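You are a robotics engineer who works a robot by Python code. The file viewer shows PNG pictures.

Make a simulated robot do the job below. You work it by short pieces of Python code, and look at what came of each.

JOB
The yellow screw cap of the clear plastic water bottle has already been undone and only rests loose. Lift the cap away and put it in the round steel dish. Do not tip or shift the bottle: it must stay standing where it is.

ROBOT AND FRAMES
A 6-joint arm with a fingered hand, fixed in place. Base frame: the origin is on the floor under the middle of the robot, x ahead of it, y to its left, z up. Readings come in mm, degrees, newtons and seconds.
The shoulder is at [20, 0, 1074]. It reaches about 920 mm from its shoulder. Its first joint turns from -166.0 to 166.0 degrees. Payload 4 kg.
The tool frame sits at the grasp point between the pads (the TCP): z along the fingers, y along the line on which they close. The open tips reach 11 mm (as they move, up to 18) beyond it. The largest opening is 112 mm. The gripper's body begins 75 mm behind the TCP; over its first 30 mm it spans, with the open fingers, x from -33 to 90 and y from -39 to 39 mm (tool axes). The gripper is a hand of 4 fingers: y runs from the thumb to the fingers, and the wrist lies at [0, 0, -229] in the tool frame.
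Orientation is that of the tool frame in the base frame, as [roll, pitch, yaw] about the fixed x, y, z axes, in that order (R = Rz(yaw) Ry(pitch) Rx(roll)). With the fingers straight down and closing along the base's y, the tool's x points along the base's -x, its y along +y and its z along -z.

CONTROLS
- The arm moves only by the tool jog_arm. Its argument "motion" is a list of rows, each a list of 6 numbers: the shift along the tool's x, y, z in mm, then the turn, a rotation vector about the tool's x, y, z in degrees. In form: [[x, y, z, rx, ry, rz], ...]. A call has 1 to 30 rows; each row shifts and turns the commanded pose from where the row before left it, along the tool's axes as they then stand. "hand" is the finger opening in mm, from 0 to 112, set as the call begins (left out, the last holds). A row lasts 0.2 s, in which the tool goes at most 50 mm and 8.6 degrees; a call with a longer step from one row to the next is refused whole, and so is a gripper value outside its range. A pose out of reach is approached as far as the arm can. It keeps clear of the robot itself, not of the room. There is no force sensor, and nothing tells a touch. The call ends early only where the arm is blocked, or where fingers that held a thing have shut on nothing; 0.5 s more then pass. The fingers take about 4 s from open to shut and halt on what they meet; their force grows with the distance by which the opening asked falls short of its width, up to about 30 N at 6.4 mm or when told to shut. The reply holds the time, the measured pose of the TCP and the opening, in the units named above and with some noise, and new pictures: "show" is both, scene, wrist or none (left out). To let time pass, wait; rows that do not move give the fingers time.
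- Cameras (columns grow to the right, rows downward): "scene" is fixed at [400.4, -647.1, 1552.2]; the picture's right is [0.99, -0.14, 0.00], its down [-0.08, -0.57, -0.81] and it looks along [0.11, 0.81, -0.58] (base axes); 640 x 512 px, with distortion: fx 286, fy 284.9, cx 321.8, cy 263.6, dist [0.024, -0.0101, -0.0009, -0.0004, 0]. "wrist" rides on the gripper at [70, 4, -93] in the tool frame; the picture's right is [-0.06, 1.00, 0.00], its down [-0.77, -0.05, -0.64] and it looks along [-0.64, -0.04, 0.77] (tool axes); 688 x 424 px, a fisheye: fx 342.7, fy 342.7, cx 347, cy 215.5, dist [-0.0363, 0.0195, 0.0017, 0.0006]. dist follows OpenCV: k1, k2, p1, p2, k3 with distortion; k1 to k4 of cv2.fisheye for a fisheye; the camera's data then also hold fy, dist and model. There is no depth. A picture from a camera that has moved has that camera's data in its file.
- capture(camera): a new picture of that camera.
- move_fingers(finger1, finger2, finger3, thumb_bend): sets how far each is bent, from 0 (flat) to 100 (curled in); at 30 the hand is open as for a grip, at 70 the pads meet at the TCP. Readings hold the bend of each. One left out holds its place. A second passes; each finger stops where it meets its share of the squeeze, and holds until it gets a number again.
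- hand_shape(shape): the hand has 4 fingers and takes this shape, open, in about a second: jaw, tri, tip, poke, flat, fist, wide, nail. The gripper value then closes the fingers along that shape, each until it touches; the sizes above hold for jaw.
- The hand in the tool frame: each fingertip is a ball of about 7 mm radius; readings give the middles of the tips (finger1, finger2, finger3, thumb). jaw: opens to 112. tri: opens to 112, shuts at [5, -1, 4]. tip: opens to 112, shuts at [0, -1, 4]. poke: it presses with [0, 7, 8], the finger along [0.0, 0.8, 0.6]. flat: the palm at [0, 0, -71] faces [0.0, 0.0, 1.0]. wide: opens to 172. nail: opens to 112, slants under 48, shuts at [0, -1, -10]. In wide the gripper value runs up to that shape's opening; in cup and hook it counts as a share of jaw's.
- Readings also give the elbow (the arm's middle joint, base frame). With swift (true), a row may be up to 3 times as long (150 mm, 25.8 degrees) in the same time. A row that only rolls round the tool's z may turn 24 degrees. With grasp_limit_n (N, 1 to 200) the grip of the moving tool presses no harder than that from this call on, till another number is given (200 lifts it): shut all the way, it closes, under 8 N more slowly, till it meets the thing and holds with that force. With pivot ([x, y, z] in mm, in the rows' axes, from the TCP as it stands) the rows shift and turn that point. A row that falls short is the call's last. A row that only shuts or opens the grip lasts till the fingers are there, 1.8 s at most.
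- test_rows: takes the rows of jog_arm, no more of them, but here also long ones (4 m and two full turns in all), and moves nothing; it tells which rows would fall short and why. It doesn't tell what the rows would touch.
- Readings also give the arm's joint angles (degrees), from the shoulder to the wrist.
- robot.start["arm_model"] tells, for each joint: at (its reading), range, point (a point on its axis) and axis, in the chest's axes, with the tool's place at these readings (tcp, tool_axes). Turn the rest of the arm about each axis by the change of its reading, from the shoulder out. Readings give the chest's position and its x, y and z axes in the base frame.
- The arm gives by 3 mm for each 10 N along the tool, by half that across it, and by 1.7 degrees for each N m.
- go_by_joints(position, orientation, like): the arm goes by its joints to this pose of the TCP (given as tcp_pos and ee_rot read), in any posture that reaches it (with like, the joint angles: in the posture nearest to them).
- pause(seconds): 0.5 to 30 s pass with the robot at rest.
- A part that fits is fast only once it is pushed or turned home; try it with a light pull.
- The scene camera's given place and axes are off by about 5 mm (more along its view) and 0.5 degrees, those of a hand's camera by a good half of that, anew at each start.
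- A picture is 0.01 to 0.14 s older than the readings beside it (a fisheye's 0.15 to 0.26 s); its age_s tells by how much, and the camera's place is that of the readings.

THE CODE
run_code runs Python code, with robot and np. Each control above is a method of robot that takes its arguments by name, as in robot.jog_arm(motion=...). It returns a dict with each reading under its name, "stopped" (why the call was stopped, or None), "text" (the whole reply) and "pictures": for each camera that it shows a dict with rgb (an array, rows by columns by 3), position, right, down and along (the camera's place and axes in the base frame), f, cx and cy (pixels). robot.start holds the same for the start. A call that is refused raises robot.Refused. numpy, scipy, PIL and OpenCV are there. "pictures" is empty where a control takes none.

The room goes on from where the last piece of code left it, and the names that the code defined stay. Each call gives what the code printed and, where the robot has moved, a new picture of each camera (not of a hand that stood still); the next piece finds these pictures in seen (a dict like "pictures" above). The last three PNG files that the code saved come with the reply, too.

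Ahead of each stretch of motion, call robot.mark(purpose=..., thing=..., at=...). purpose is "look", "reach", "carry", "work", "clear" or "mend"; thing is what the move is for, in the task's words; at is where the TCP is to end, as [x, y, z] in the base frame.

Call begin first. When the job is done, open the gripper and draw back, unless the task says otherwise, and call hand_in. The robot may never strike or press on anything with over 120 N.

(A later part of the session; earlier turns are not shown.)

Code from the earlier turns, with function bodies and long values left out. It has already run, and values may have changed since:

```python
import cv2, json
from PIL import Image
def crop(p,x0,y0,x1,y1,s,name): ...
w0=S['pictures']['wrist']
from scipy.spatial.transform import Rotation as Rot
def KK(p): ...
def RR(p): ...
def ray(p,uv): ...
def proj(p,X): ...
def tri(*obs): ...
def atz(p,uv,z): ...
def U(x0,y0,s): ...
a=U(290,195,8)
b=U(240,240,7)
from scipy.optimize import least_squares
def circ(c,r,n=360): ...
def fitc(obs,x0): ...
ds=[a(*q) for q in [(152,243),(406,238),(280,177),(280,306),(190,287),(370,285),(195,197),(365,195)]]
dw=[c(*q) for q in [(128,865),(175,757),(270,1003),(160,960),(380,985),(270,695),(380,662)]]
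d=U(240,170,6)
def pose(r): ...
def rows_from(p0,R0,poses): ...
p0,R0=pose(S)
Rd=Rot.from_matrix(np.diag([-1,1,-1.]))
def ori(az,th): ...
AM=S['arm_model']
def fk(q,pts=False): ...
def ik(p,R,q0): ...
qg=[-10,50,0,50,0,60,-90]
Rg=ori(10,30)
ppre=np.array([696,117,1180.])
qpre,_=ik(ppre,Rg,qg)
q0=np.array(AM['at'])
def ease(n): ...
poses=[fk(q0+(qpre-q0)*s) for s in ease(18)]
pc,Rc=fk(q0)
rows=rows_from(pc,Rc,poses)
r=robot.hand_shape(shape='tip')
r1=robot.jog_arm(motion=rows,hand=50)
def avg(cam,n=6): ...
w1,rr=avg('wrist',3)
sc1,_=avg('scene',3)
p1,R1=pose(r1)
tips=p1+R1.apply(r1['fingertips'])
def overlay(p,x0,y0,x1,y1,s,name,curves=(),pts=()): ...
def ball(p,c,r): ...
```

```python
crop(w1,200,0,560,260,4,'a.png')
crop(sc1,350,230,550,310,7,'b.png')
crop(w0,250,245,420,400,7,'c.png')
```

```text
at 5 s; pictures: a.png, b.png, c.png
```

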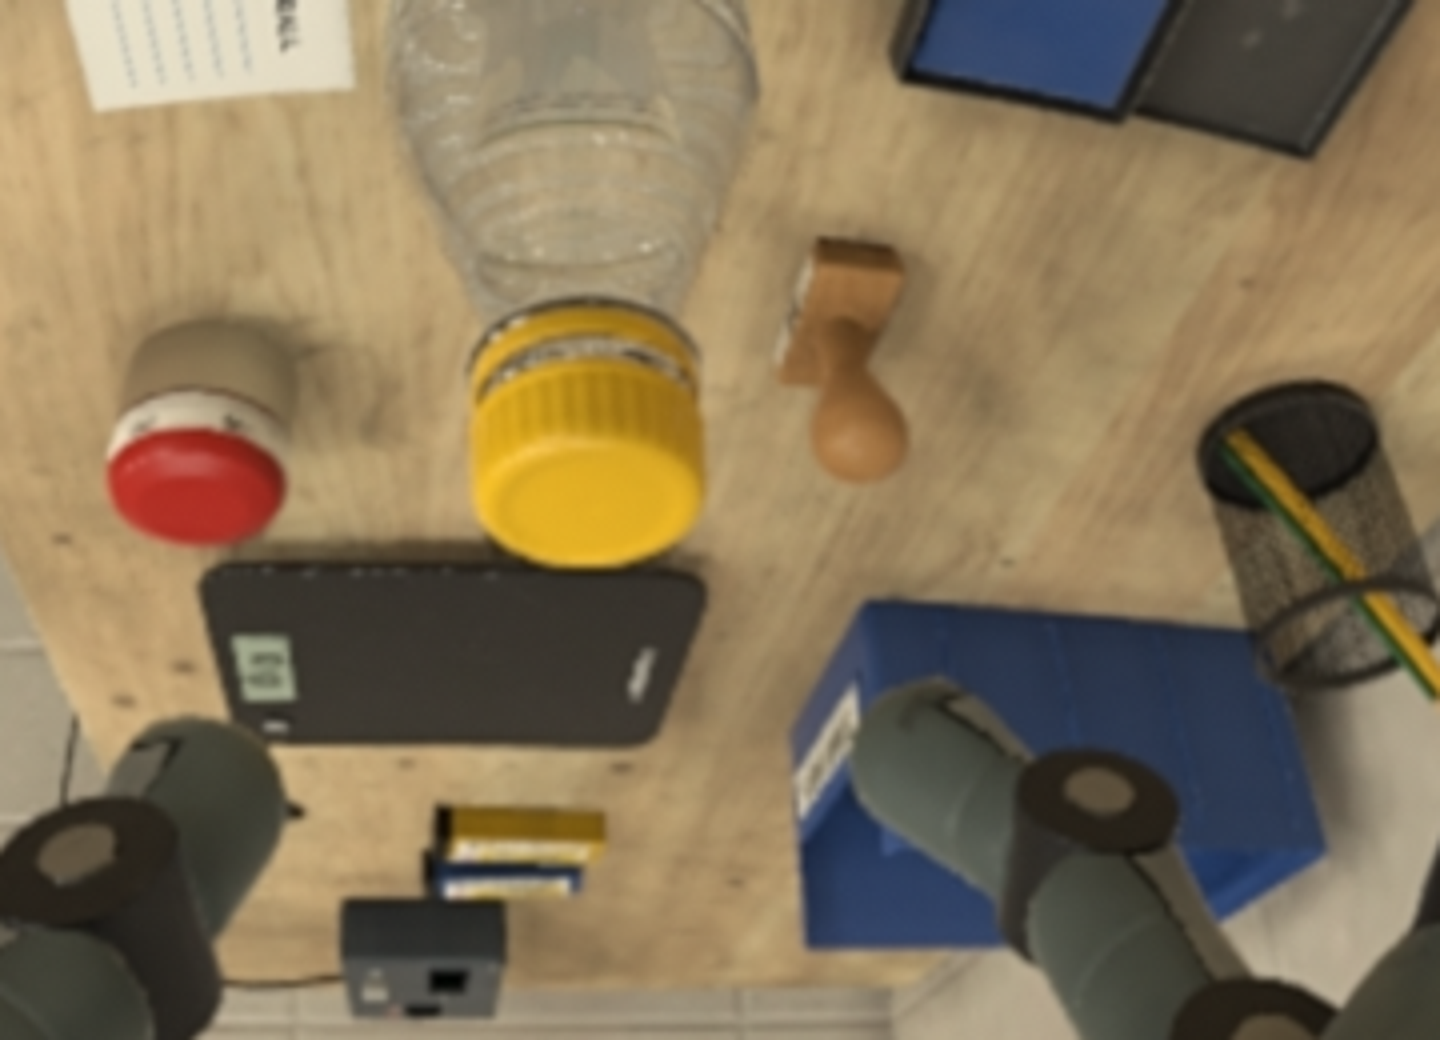

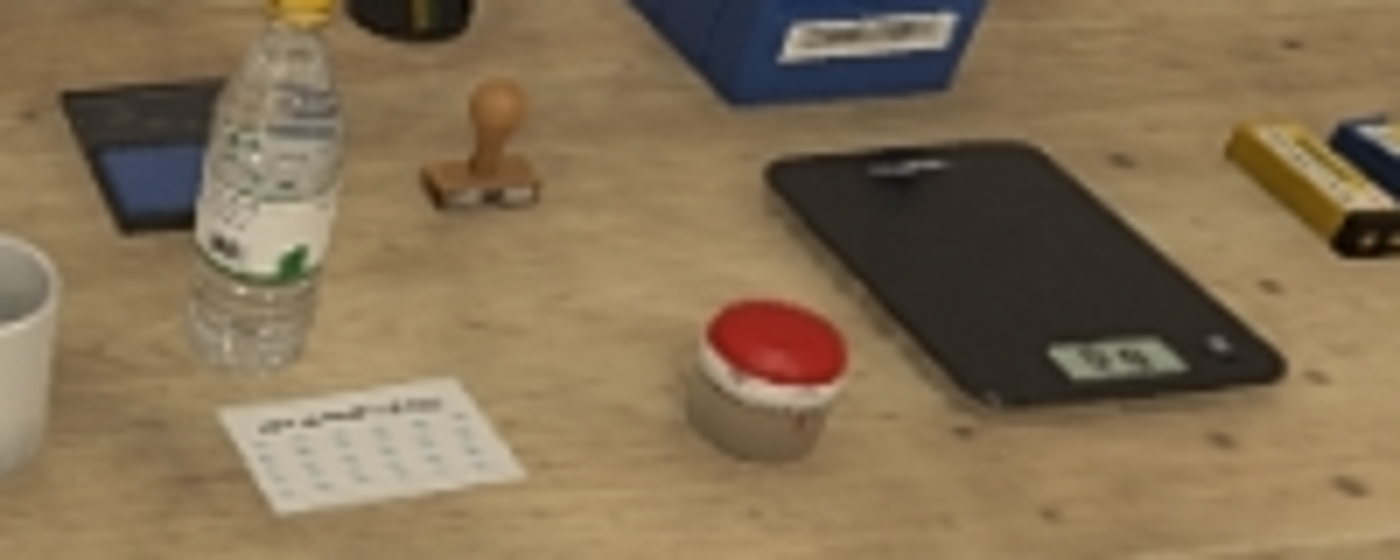

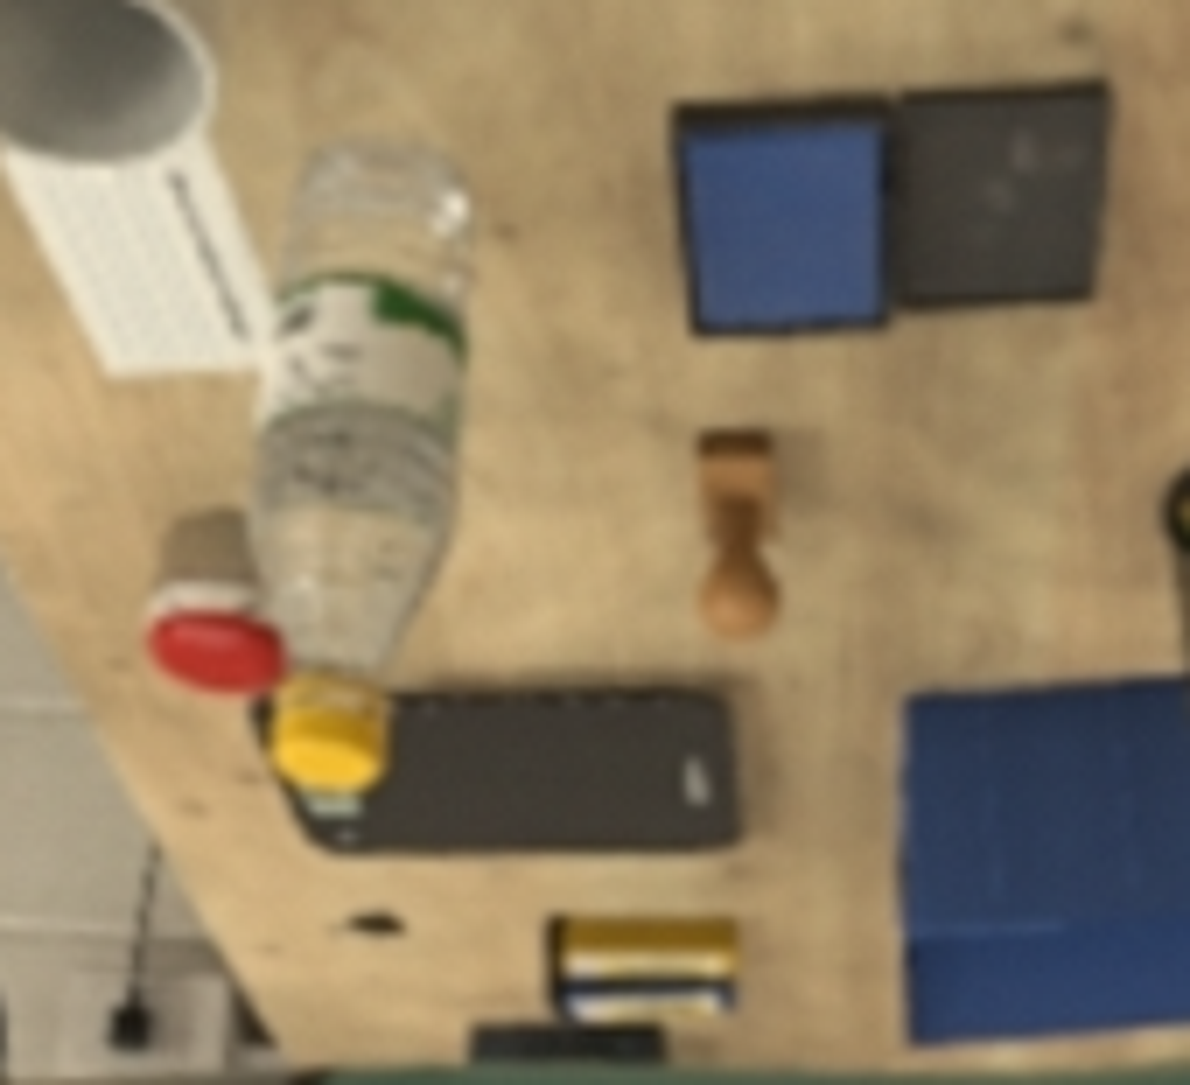

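```python
A1=U(200,0,4);B1=U(350,230,7);C1=U(250,245,7);T1=U(210,130,5);S1=U(370,195,18);K1=U(300,55,10)
F={
'cap':dict(w1=K1(468,706),sc=S1(423,545),w0=C1(329,763)),
'stamp':dict(w1=A1(860,433),sc=B1(498,104),w0=C1(739,597)),
'card1':dict(w1=A1(95,111),sc=B1(528,476),w0=C1(109,377)),
'card2':dict(w1=A1(355,88),sc=B1(456,377)),
'red':dict(w1=A1(197,488),sc=B1(777,342),w0=C1(217,652)),
'logo':dict(w1=A1(641,675),sc=B1(908,166),w0=C1(697,781)),
'btn':dict(w1=A1(276,727),sc=B1(1218,343),w0=C1(347,836)),
'lcd':dict(w1=A1(265,668),sc=B1(1118,359)),
'k1':dict(w1=A1(63,540),sc=B1(963,432)),
'k2':dict(w1=A1(182,667),sc=B1(1220,440),w0=C1(250,777)),
'k3':dict(w1=A1(123,699),sc=B1(1350,486),w0=C1(193,807)),
'k4':dict(w1=A1(622,768),sc=B1(1121,160)),
'k5':dict(w1=A1(405,764),sc=B1(1270,287)),
'bin':dict(w1=A1(866,601),sc=B1(732,106),w0=C1(906,696)),
'lid1':dict(w1=A1(1312,158),w0=C1(1095,300)),
'lid2':dict(sc=B1(60,92),w0=C1(1110,82)),
'pad1':dict(w1=A1(1122,124),w0=C1(889,327)),
'mug':dict(sc=a(450,600),w0=b(148,103)),
}
cams=dict(w0=w0,w1=w1,sc=sc1)
known=[('w1',tips[3],T1(207,340),1.5),('w1',tips[1],T1(1112,292),1.5),('sc',tips[3],S1(381,374),.5),('sc',tips[1],S1(187,213),.5)]
def adj(p,e):
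    q=dict(p);R=RR(p);q['position']=p['position']+R@e[:3];R2=R@Rot.from_rotvec(np.radians(e[3:6])).as_matrix()
    q['right'],q['down'],q['along']=R2.T;return q
def BA():
    names=list(F);wn=[k for k in cams if k!='sc']
    X0=np.array([tri(*[(cams[k],v) for k,v in F[n].items()])[0] for n in names])
    m=12+6*len(wn)
    def cs(x):
        C={'sc':adj(cams['sc'],x[6:12])}
        for i,k in enumerate(wn): C[k]=adj(cams[k],x[:6]+x[12+6*i:18+6*i])
        return C
    def res(x):
        C=cs(x);X=x[m:].reshape(-1,3);o=[x[:3]/3,x[3:6]/.3,x[6:9]/[5,5,8],x[9:12]/.5,x[12:m]/np.tile([.5,.5,.5,.1,.1,.1],len(wn))]
        for n,Xi in zip(names,X):
            for k,v in F[n].items(): o.append((proj(C[k],Xi)[0]-v)/.4)
        for k,Xi,v,s in known: o.append((proj(C[k],Xi)[0]-v)/s)
        return np.concatenate(o)
    r=least_squares(res,np.r_[np.zeros(m),X0.ravel()],loss='soft_l1',f_scale=2)
    cov=np.sqrt(np.diag(np.linalg.inv(r.jac.T@r.jac)))
    print('cost',r.cost,r.x[:12].round(2),'known res',r.fun[-2*len(known):].round(1),'cap sd',cov[m:m+3].round(1))
    return cs(r.x),dict(zip(names,r.x[m:].reshape(-1,3).round(1))),r.x
C,X,xe=BA();print(X)
cap=X['cap']
print('cap in tool',R1.inv().apply(cap-p1))
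print('dia',np.linalg.norm(atz(C['w1'],K1(180,690),cap[2]-1)-atz(C['w1'],K1(760,680),cap[2]-1)))
overlay(C['w1'],300,55,400,155,10,'a.png',[circ(cap-[0,0,h],15) for h in (0,13,17,21)],[cap])
```

```text
cost 20.515146657322617 [ 3.21  0.37 -0.54  0.11 -0.01  0.03 -0.53  2.38 -5.82 -0.29  0.02 -0.36] known res [-0.3  0.4  0.4 -0.6 -0.3 -0.3  0.9  0.1] cap sd [1.6 0.6 1.2]
{'cap': array([ 736.2,  125.4, 1120.7]), 'stamp': array([909.9, 235.9, 963.4]), 'card1': array([837.9,   2.6, 906.2]), 'card2': array([833.2,  78.2, 904.8]), 'red': array([960.6,  26.4, 956.7]), 'logo': array([1149.6,  205.8,  923.1]), 'btn': array([1204.5,   31. ,  926.8]), 'lcd': array([1152. ,   30.1,  922.3]), 'k1': array([1019.4,  -35.7,  938.6]), 'k2': array([1179.9,  -15.3,  906.1]), 'k3': array([1217.5,  -52.9,  905.1]), 'k4': array([1294.9,  217.9,  906. ]), 'k5': array([1292.5,   94.7,  906.6]), 'bin': array([1101. ,  303.5,  906.4]), 'lid1': array([804.2, 367.2, 909.2]), 'lid2': array([696. , 366.7, 906.5]), 'pad1': array([804.3, 294.1, 917.8]), 'mug': array([578.2,  72.3, 994.7])}
cap in tool [-4.8013653   0.93229449 69.59236825]
dia 30.26962173533062
at 5 s; pictures: a.png
```

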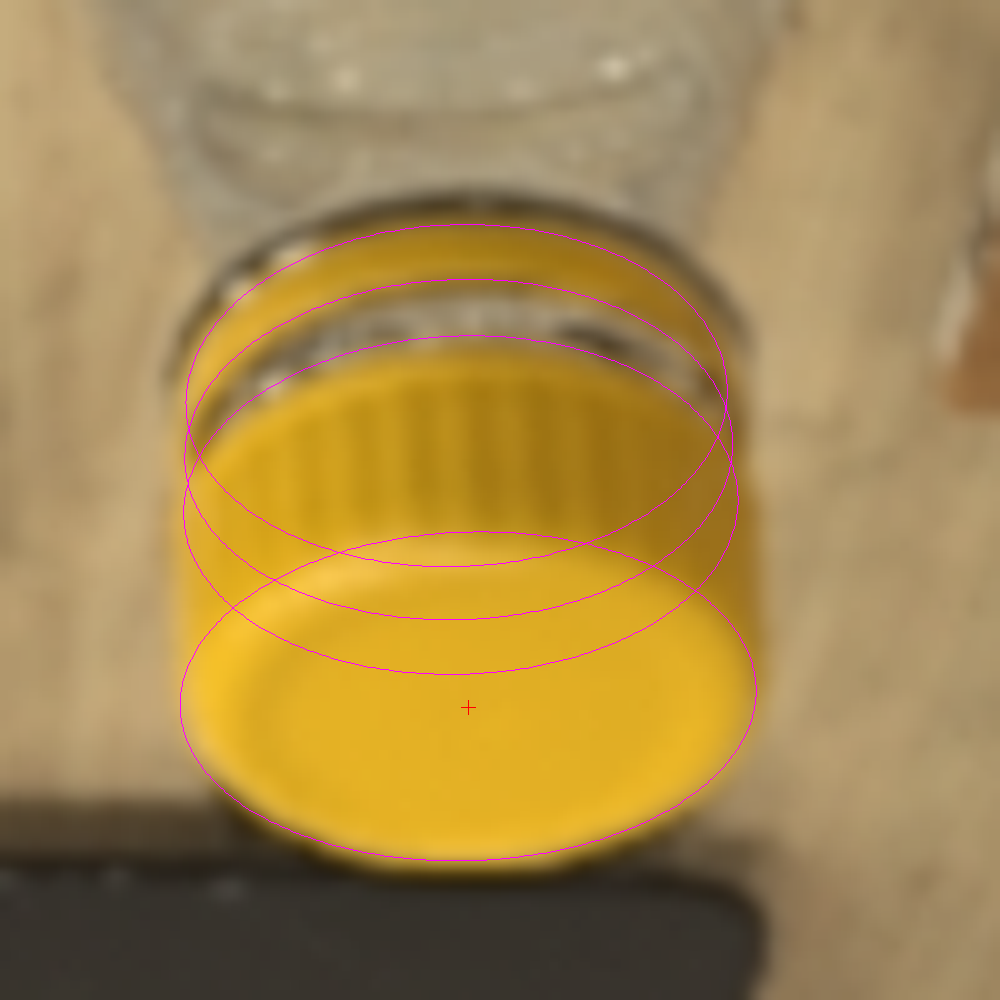

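```python
del F['k1']
mid=np.array([-.3,-.7,3.8])
capc=np.array([736.2,125.6,1114.7])
pg=capc-Rg.apply(mid);print(pg)
def line(pa,Ra,pb,Rb,n):
    rv=(Ra.inv()*Rb).as_rotvec()
    return [(pa+(pb-pa)*s,Ra*Rot.from_rotvec(rv*s)) for s in ease(n)]
robot.mark(purpose='reach',thing='yellow screw cap',at=pg.round(1).tolist())
r2=robot.jog_arm(motion=rows_from(p1,R1,line(p1,R1,pg,R1,7)),hand=42);print(r2['text'])
w2,_=avg('wrist',3);sc2,_=avg('scene',3)
p2,R2=pose(r2);tips2=p2+R2.apply(r2['fingertips']);print(tips2,(tips2[1]+tips2[3])/2)
W2=adj(w2,xe[:6]);SC2=adj(sc2,xe[6:12])
overlay(W2,230,120,460,260,6,'a.png',[circ(cap-[0,0,h],15.2) for h in (0,13)]+[ball(W2,t,7) for t in tips2],[cap,*tips2])
overlay(SC2,370,205,415,250,18,'b.png',[ball(SC2,t,7) for t in tips2],[cap])
```

```text
[ 733.95145099  125.91431877 1117.84089653]
t: 6.8
tcp_pos: [729.7, 125.5, 1118.4]
ee_rot: [-180.0, 30.2, -170.0]
width: 41.9
shape: tip
bend: [3.0, 55.0, 3.0, 55.0]
fingertips: [[19.1, 84.7, -9.5], [0.2, 27.4, 4.9], [-18.8, 85.1, -8.5], [-0.2, -29.5, 2.8]]
joint angles: [-10.1, 45.4, 0.0, 52.6, 0.3, 51.8, -90.1]
elbow: [318.8, 53.9, 1324.3]
joints allow a turn about the tool's z of: [260.0, -80.0]
chest position: [-0.3, -0.1, 1074.7]
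chest axes: [[1.0, 0.0, 0.0], [0.0, 1.0, 0.0], [0.0, 0.0, 1.0]]
[[ 694.02904845  205.21688284 1117.00292964]
 [ 727.19916295  152.88172412 1114.06444948]
 [ 726.71334465  211.38617675 1135.20311081]
 [ 736.37990839   96.72276303 1116.08063454]] [ 731.78953567  124.80224357 1115.07254201]
at 7 s; pictures: scene, wrist, a.png, b.png
```

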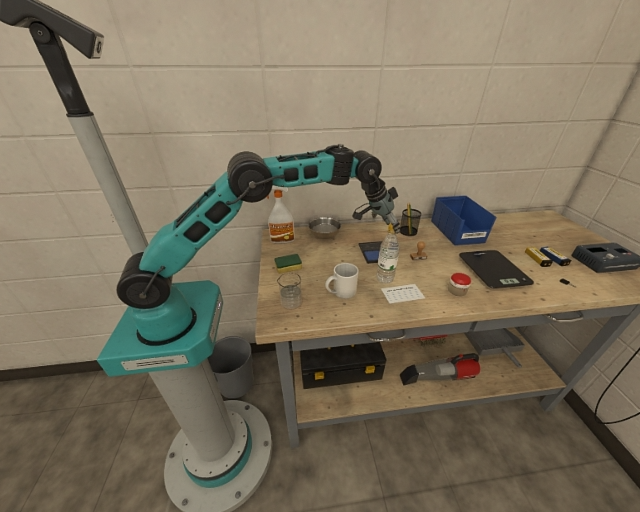

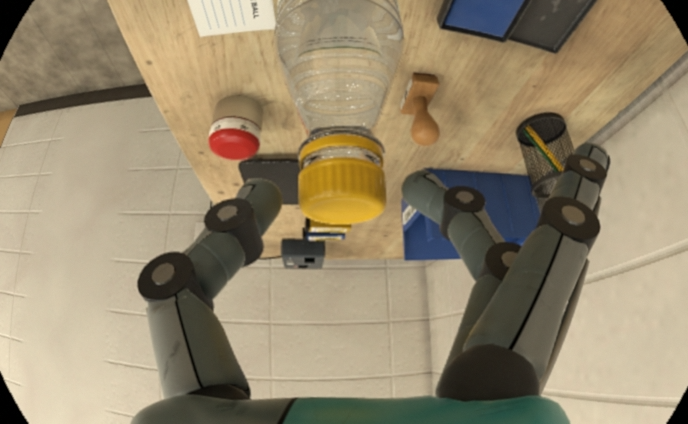

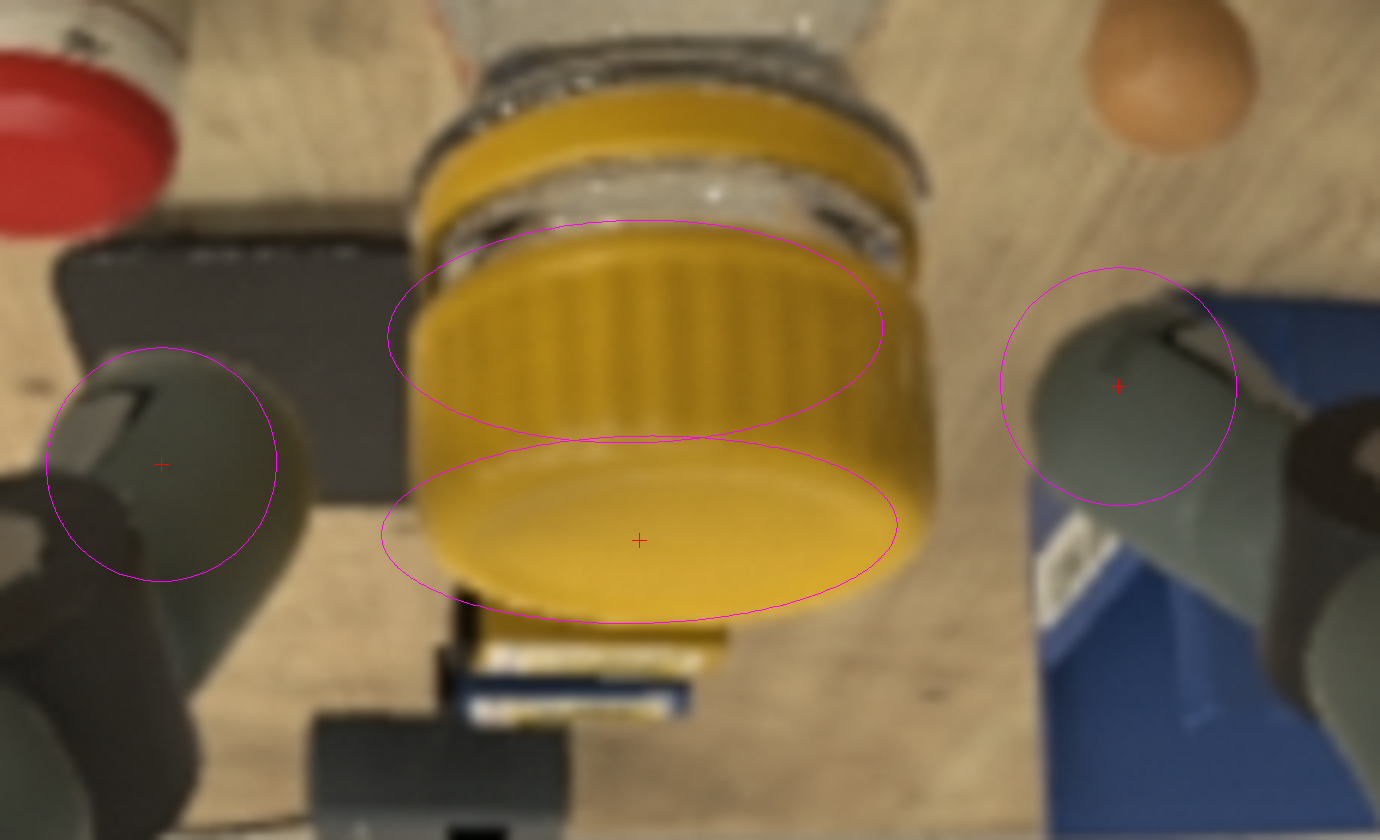

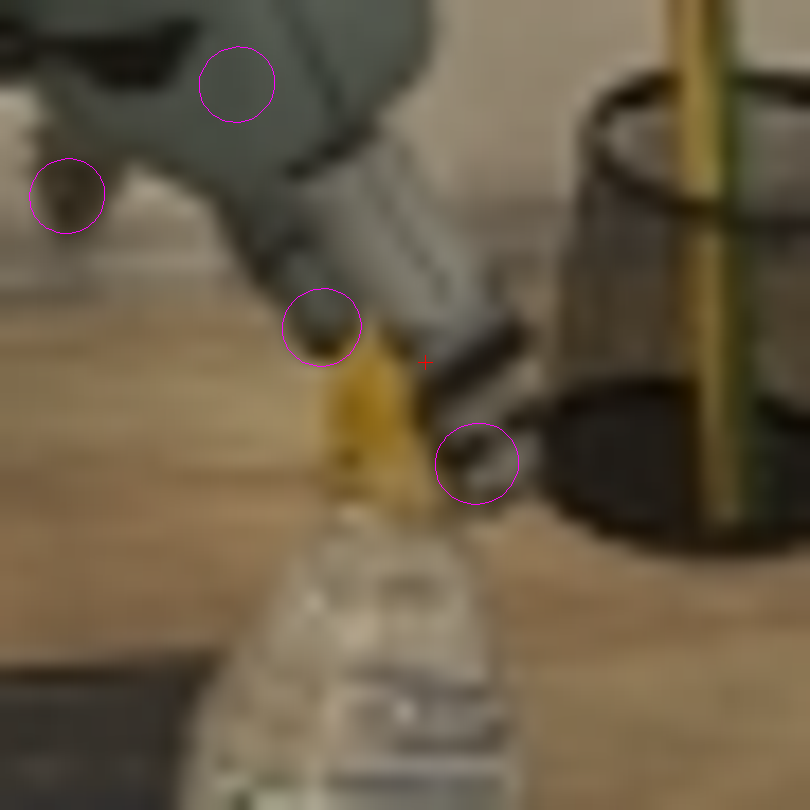

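```python
off=R0.inv().apply(w0['position']-p0);print(off, R1.inv().apply(w1['position']-p1),R2.inv().apply(w2['position']-p2))
Rct=R0.as_matrix().T@RR(w0)
def tcp_from(w):
    R=Rot.from_matrix(RR(w)@Rct.T);return w['position']-R.apply(off),R
for w in (w1,w2,seen['wrist'],robot.capture(camera='wrist')['pictures']['wrist']):
    p,R=tcp_from(w);print(p.round(1),R.as_euler('xyz',degrees=True).round(2))
```

```text
[ 70.5          3.23820288 -92.70579293] [ 70.29376007   2.93356842 -93.33981718] [ 69.16036229   4.5325742  -92.55047303]
[ 697.9  117.3 1179.4] [-179.81   30.21 -169.9 ]
[ 730.8  126.7 1119. ] [-179.86   30.23 -170.05]
[ 730.8  126.7 1119. ] [-179.86   30.23 -170.05]
[ 730.8  126.7 1119. ] [-179.86   30.23 -170.05]
at 7 s; pictures: none, as the robot has not moved
```

```python
crop(w2,180,0,570,260,4,'a.png')
crop(w2,290,125,395,230,10,'b.png')
```

```text
at 7 s; pictures: a.png, b.png
```

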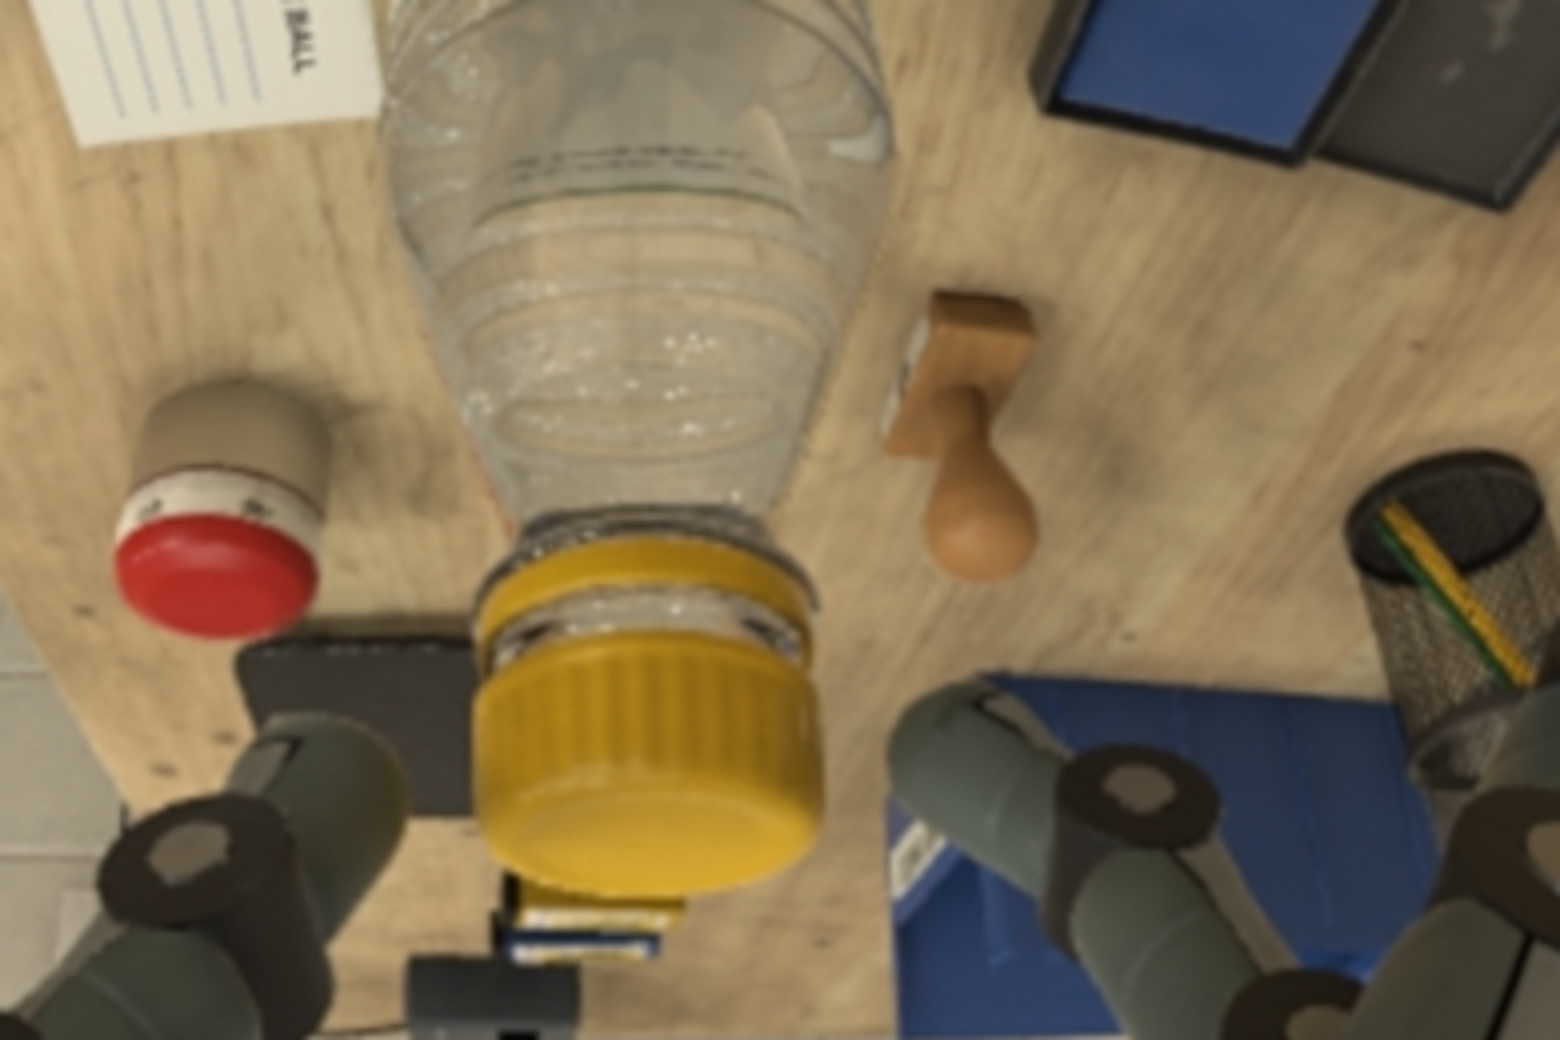

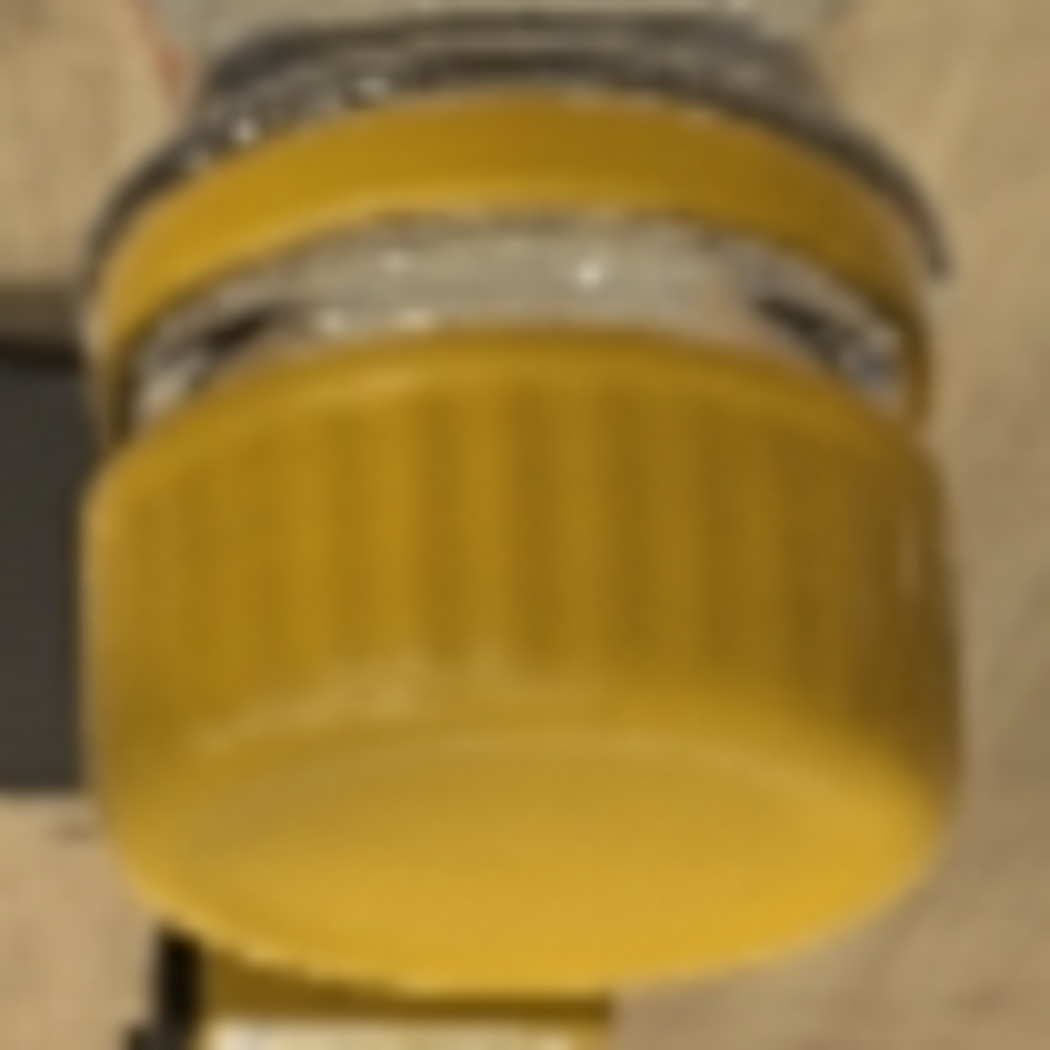

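```python
A2=U(180,0,4);K2=U(290,125,10);T2=U(230,120,6);S2=U(370,205,18)
cams['w2']=w2
for n,v in dict(stamp=A2(982,525),card1=A2(82,148),red=A2(217,577),k2=A2(225,738),k3=A2(165,770),lid1=A2(1506,213),pad1=A2(1298,170)).items(): F[n]['w2']=v
F['cap']['w2']=K2(530,850)
F['rim']=dict(w1=K1(472,345),w2=K2(525,326))
F['ring']=dict(w1=K1(470,213),w2=K2(520,89))
F['k6']=dict(w1=A1(1245,284),w2=A2(1417,346));F['k7']=dict(w1=A1(1008,563),w2=A2(1129,637));F['k1']=dict(w1=A1(63,540),w2=A2(84,610))
C,X,xe=BA();print({k:X[k] for k in ('cap','rim','ring','k6','k7','k1','card1')})
for k in ('w1','w2'):
    i=['w0','w1','w2'].index(k);pp,RRr=tcp_from(adj(cams[k],xe[12+6*i:18+6*i]));print(k,pp.round(1),'tips mid',(pp+RRr.apply(mid)).round(1))
print('cap axis from rim',X['rim']+15.2*np.array([np.cos(.12),np.sin(.12),0]))
```

```text
cost 22.165076038460295 [ 1.95  0.41 -0.07  0.06  0.14  0.05  0.56  1.71 -5.57 -0.3  -0.06 -0.35] known res [-0.4  0.7  0.6 -0.7 -0.1 -0.1  1.1  0.4] cap sd [1.4 0.5 0.9]
{'cap': array([ 735.3,  125.7, 1121.4]), 'rim': array([ 720.9,  124.4, 1108.7]), 'ring': array([ 720.3,  124.4, 1099.7]), 'k6': array([867. , 377.6, 906.5]), 'k7': array([1062.8,  361.8,  904.3]), 'k1': array([1072.8,  -52.7,  900.1]), 'card1': array([837.7,   3.9, 905.4])}
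w1 [ 697.4  118.1 1179. ] tips mid [ 699.7  117.8 1175.9]
w2 [ 731.1  125.9 1119.1] tips mid [ 733.4  125.5 1116. ]
cap axis from rim [ 735.99069126  126.21962555 1108.7       ]
at 7 s; pictures: none, as the robot has not moved
```

```python
dlt=np.array([2.4,.42,-.9])
robot.mark(purpose='reach',thing='yellow screw cap',at=[733.5,126.3,1118.2])
r3=robot.jog_arm(motion=[[*R2.inv().apply(dlt),0,0,0]]);print(r3['tcp_pos'])
r4=robot.jog_arm(motion=[[0]*6],hand=0,grasp_limit_n=5);print(r4['text'])
w4=robot.capture(camera='wrist')['pictures']['wrist'];sc4,_=avg('scene',3)
crop(w4,230,100,460,260,6,'a.png');crop(sc4,360,195,425,290,10,'b.png')
```

```text
[733.7, 126.6, 1116.6]
t: 8.8
tcp_pos: [733.7, 126.9, 1116.9]
ee_rot: [-180.0, 30.2, -170.0]
width: 26.6
shape: tip
bend: [11.0, 61.0, 11.0, 60.0]
fingertips: [[18.6, 79.3, -4.4], [-0.1, 20.0, 3.6], [-19.1, 78.5, -3.7], [0.4, -22.7, 1.9]]
joint angles: [-10.1, 46.2, 0.0, 51.2, 0.3, 52.4, -90.1]
elbow: [322.3, 56.0, 1314.7]
joints allow a turn about the tool's z of: [260.0, -80.0]
chest position: [-0.3, -0.1, 1074.7]
chest axes: [[1.0, 0.0, 0.0], [0.0, 1.0, 0.0], [0.0, 0.0, 1.0]]
at 9 s; pictures: scene, wrist, a.png, b.png
```

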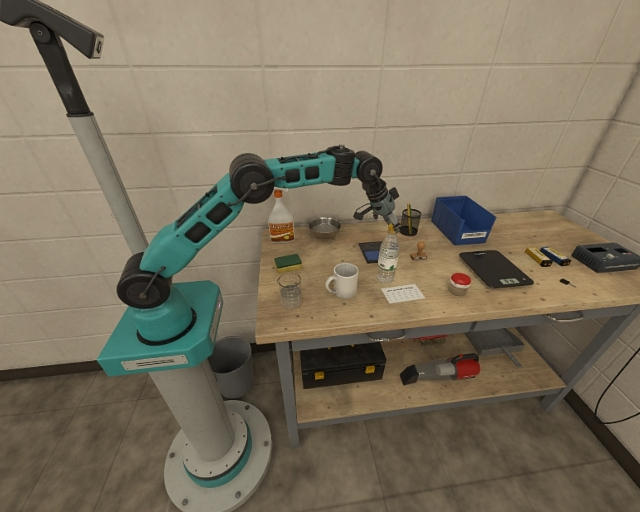

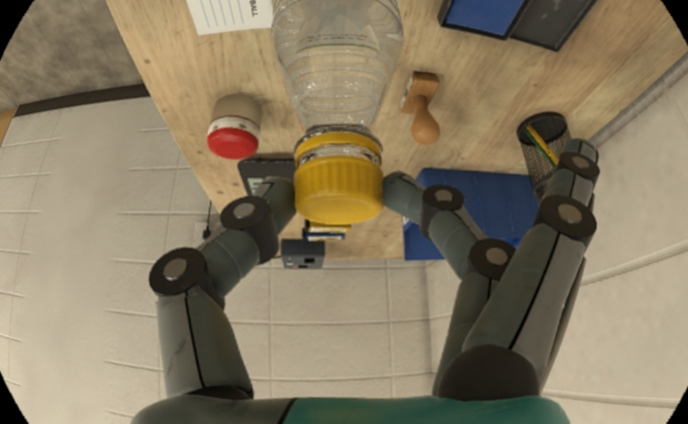

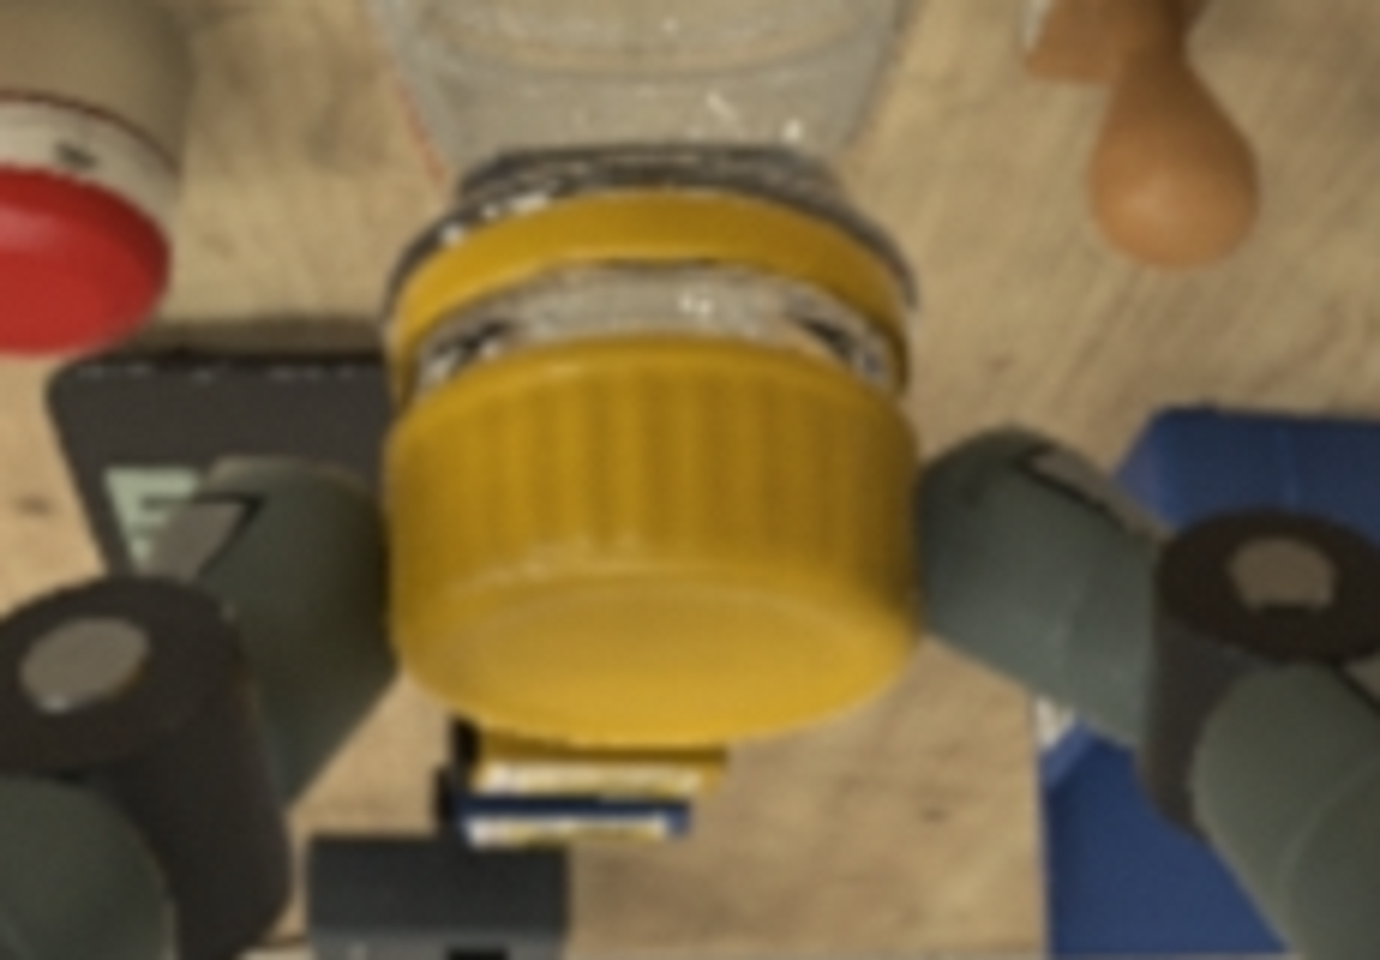

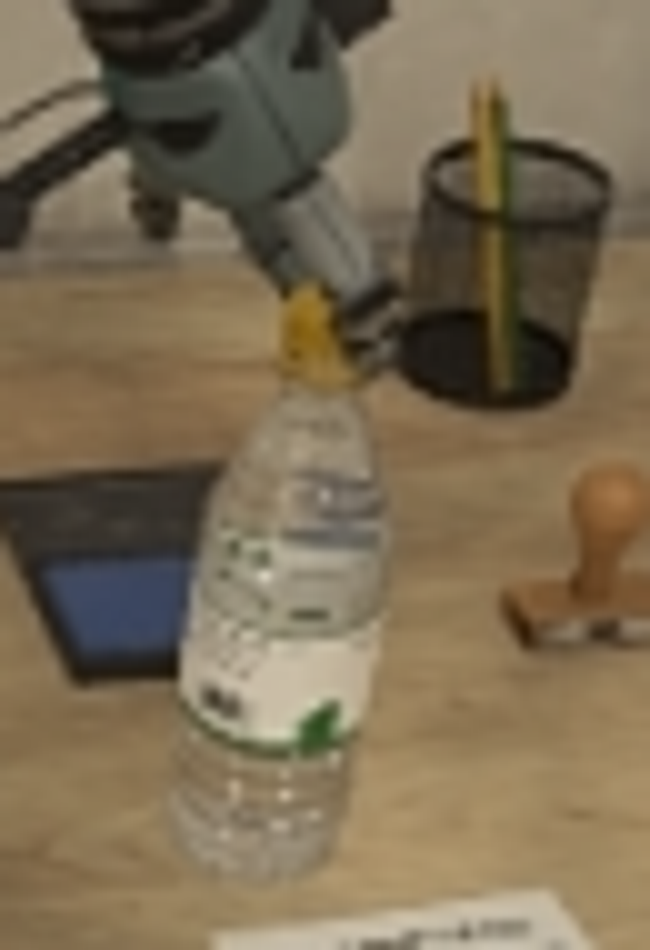

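```python
p4,R4=pose(r4)
robot.mark(purpose='carry',thing='yellow screw cap',at=(p4+[0,0,35]).tolist())
r5=robot.jog_arm(motion=[[*R4.inv().apply([0,0,h]),0,0,0] for h in (2,3,5,7,9,9)]);print(r5['text'])
w5=robot.capture(camera='wrist')['pictures']['wrist'];sc5,_=avg('scene',3)
crop(w5,230,20,460,260,4,'a.png');crop(sc5,360,195,425,290,10,'b.png')
print(fitc([(C['sc'],ds),(C['w0'],dw)],[560,480,945,70]))
```

```text
t: 10.4
tcp_pos: [733.9, 126.4, 1151.8]
ee_rot: [-180.0, 30.2, -170.0]
width: 25.4
shape: tip
bend: [14.0, 61.0, 14.0, 61.0]
fingertips: [[19.4, 76.5, -1.2], [0.6, 20.4, 5.4], [-18.6, 75.8, -1.5], [0.4, -22.7, 1.9]]
joint angles: [-10.1, 46.8, 0.0, 43.4, 0.4, 59.6, -90.2]
elbow: [320.1, 54.1, 1313.6]
joints allow a turn about the tool's z of: [260.0, -80.0]
chest position: [-0.3, -0.1, 1074.7]
chest axes: [[1.0, 0.0, 0.0], [0.0, 1.0, 0.0], [0.0, 0.0, 1.0]]
(array([568.7, 494.9, 939. ,  74.1]), array([0.3, 0.6, 0.3, 0.4, 0.2, 0.2, 0.4, 0. , 0.3, 0.4, 0.1, 0.1, 0.3,
       0.6, 0.4]))
at 10 s; pictures: scene, wrist, a.png, b.png
```

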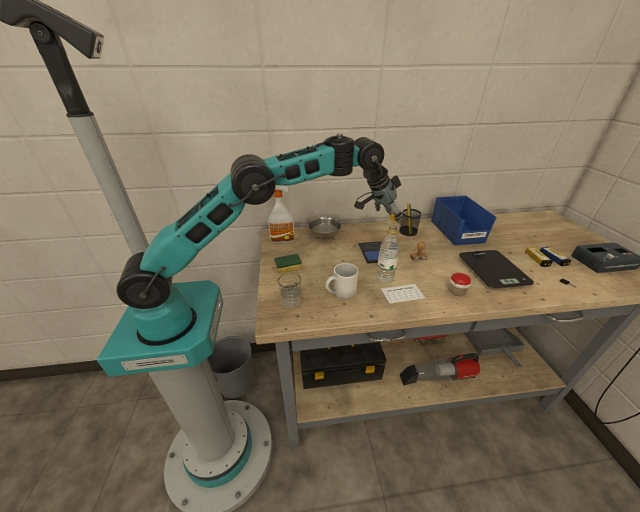

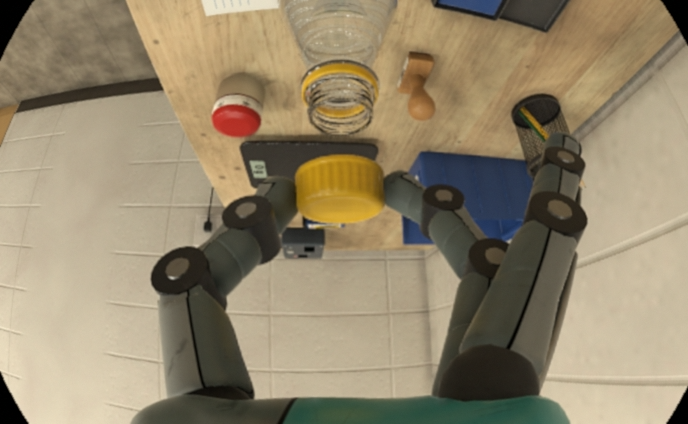

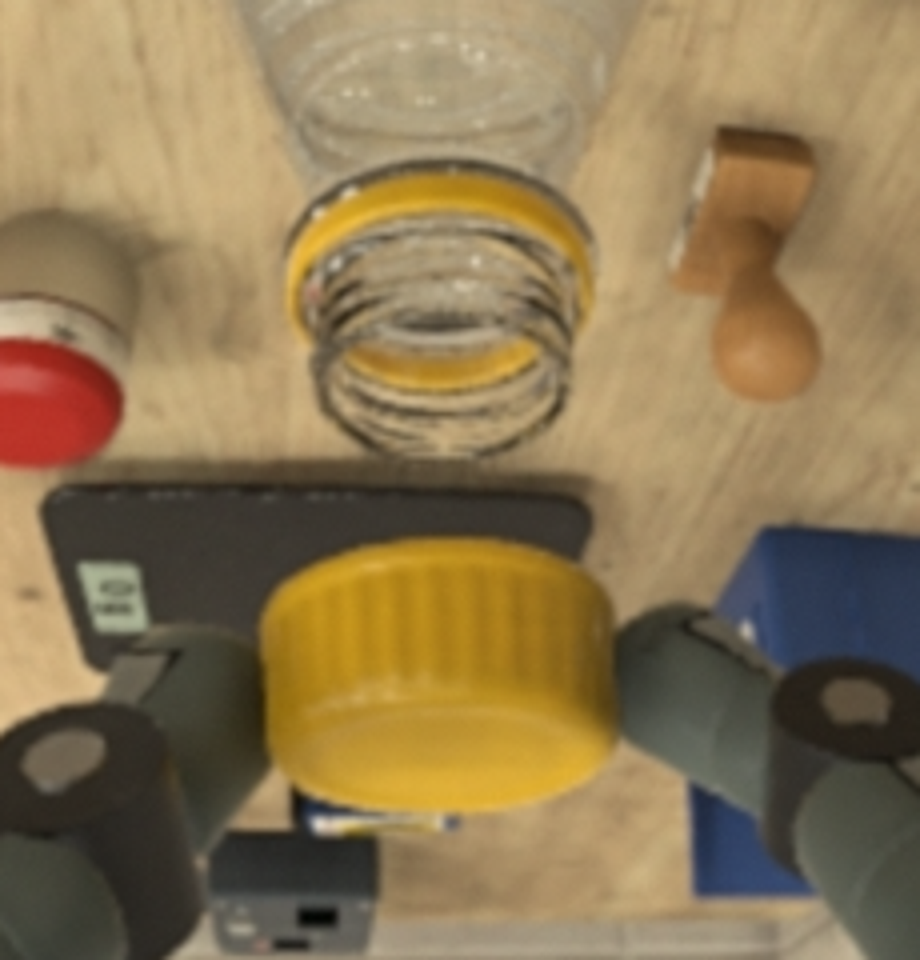

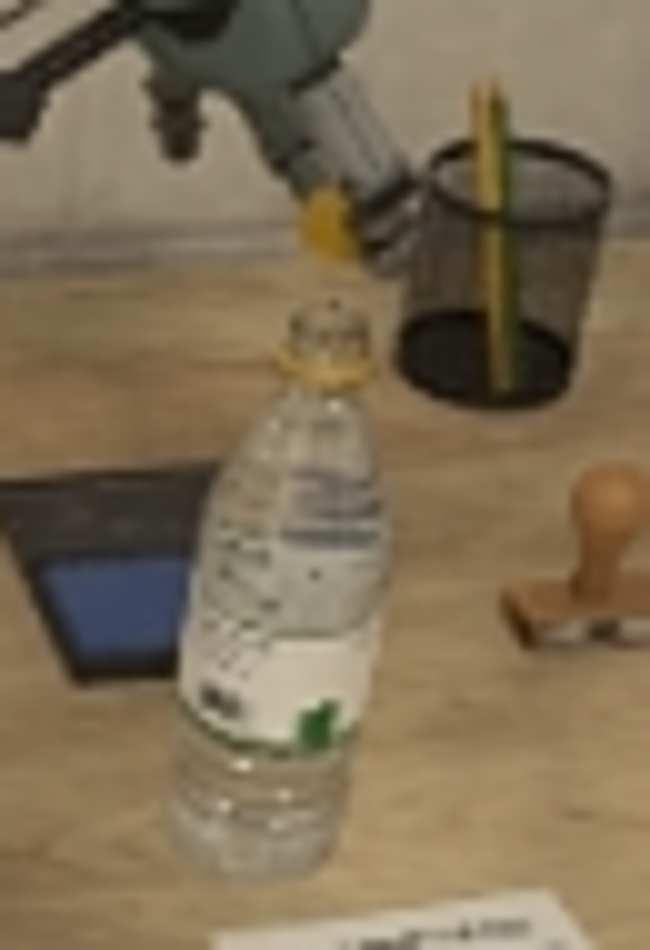

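```python
def ori2(az,th,ph): return Rot.from_euler('z',az,degrees=True)*Rot.from_euler('x',ph,degrees=True)*Rot.from_euler('y',-th,degrees=True)*Rd
p5,R5=pose(r5)
spray=[]
for q in [(130,85),(288,120),(270,75),(230,66),(320,290),(325,420),(260,210)]:
    o,dd=ray(C['sc'],d(*q)); spray.append(o+dd*(455-o[1])/dd[1])
spray=np.array(spray);print(spray.round(),atz(C['sc'],d(255,434),905.5),atz(C['sc'],d(700,315),905.5))
def segd(P,A,B):
    t=np.clip((P-A)@(B-A)/((B-A)@(B-A)),0,1);return np.linalg.norm(P-(A+t[:,None]*(B-A)),axis=1).min()
def clear(p,R):
    q,e=ik(np.array(p,float),R,[-40,60,0,50,0,50,-90]);P=np.vstack([fk(q,True)[2][3:],p])
    return q,e,[round(segd(spray,P[i],P[i+1])) for i in range(4)],round(np.linalg.norm(spray-(p+R.apply([70,4,-93])),axis=1).min())
for az,th,ph in ((45,20,9),(50,21,9),(50,23,9),(55,23,9),(55,25,10)):
    R=ori2(az,th,ph)
    for p in ([555,472,975],[564,483,920]): print(az,th,ph,clear(np.array(p),R))
```

```text
[[ 312.  455. 1154.]
 [ 412.  455. 1126.]
 [ 403.  455. 1157.]
 [ 377.  455. 1164.]
 [ 426.  455. 1000.]
 [ 424.  455.  893.]
 [ 389.  455. 1063.]] [372.7 420.5 905.5] [733.8 561.5 905.5]
45 20 9 (array([-35.8,  57. ,   0. ,  53.2, -18. ,  49.7, -81.8]), 0.0, [156, 139, 127, 123], 93)
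45 20 9 (array([-36.3,  63.3,   0. ,  50. , -16.7,  46.7, -82.9]), 0.0, [139, 128, 130, 124], 87)
50 21 9 (array([-34.8,  57.5,   0. ,  52.6, -21.2,  49.6, -84.8]), 0.0, [164, 145, 131, 124], 100)
50 21 9 (array([-35.3,  63.7,   0. ,  49.4, -19.7,  46.6, -86.2]), 0.0, [149, 136, 137, 127], 96)
50 23 9 (array([-34.8,  55.9,   0. ,  56.4, -20.1,  45.4, -86.2]), 0.0, [165, 143, 129, 123], 99)
50 23 9 (array([-35.3,  62.2,   0. ,  53.4, -18.8,  42.2, -87.5]), 0.0, [149, 134, 134, 125], 96)
55 23 9 (array([-33.8,  57.4,   0. ,  53.4, -24.2,  47.7, -88.4]), 0.0, [173, 151, 134, 125], 107)
55 23 9 (array([-34.3,  63.6,   0. ,  50.3, -22.6,  44.7, -89.9]), 0.0, [158, 143, 142, 128], 104)
55 25 10 (array([-33.2,  56.4,   0. ,  56.4, -24.9,  43.9, -88.5]), 0.0, [178, 153, 135, 124], 106)
55 25 10 (array([-33.7,  62.7,   0. ,  53.3, -23.4,  40.9, -90. ]), 0.0, [163, 145, 141, 128], 105)
at 10 s; pictures: none, as the robot has not moved
```

```python
Rp=ori2(50,22,9);pa=np.array([553,468,985.])
P=[p5,p5+[-35,150,10],pa+[35,-70,130],pa]
def bez(P,s): return (1-s)**3*P[0]+3*s*(1-s)**2*P[1]+3*s*s*(1-s)*P[2]+s**3*P[3]
rv=(R5.inv()*Rp).as_rotvec()
poses=[(bez(P,s),R5*Rot.from_rotvec(rv*s)) for s in ease(17)]
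rows=rows_from(p5,R5,poses)
cl=[clear(*x) for x in poses]
print(np.linalg.norm(np.array(rows)[:,:3],axis=1).max(),min(min(x[2]) for x in cl),min(x[3] for x in cl))
t=robot.test_rows(motion=rows)['text'];print(t)
if t.startswith('every') and min(min(x[2]) for x in cl)>110:
    robot.mark(purpose='carry',thing='yellow screw cap',at=pa.tolist())
    r6=robot.jog_arm(motion=rows);print(r6['text'])
    w6=robot.capture(camera='wrist')['pictures']['wrist'];sc6,_=avg('scene',3)
    crop(w6,120,0,600,280,3,'a.png');crop(sc6,270,160,370,260,10,'b.png')
```

```text
34.31221939354526 123 105
every row is in reach
fingertips at the last pose, as now bent (base frame): [[483.0, 502.0, 994.0], [539.0, 482.0, 985.0], [508.0, 527.0, 1008.0], [570.0, 454.0, 980.0]]
t: 14.2
tcp_pos: [552.0, 466.3, 986.2]
ee_rot: [170.1, 21.6, -133.7]
width: 25.5
shape: tip
bend: [14.0, 61.0, 14.0, 61.0]
fingertips: [[19.4, 76.5, -1.2], [0.6, 20.4, 5.4], [-18.6, 75.8, -1.5], [0.4, -22.7, 1.9]]
joint angles: [-34.5, 55.2, 0.0, 55.5, -21.3, 48.1, -85.1]
elbow: [301.0, 191.5, 1265.1]
joints allow a turn about the tool's z of: [250.0, -80.0]
chest position: [-0.3, -0.1, 1074.7]
chest axes: [[1.0, 0.0, 0.0], [0.0, 1.0, 0.0], [0.0, 0.0, 1.0]]
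at 14 s; pictures: scene, wrist, a.png, b.png
```

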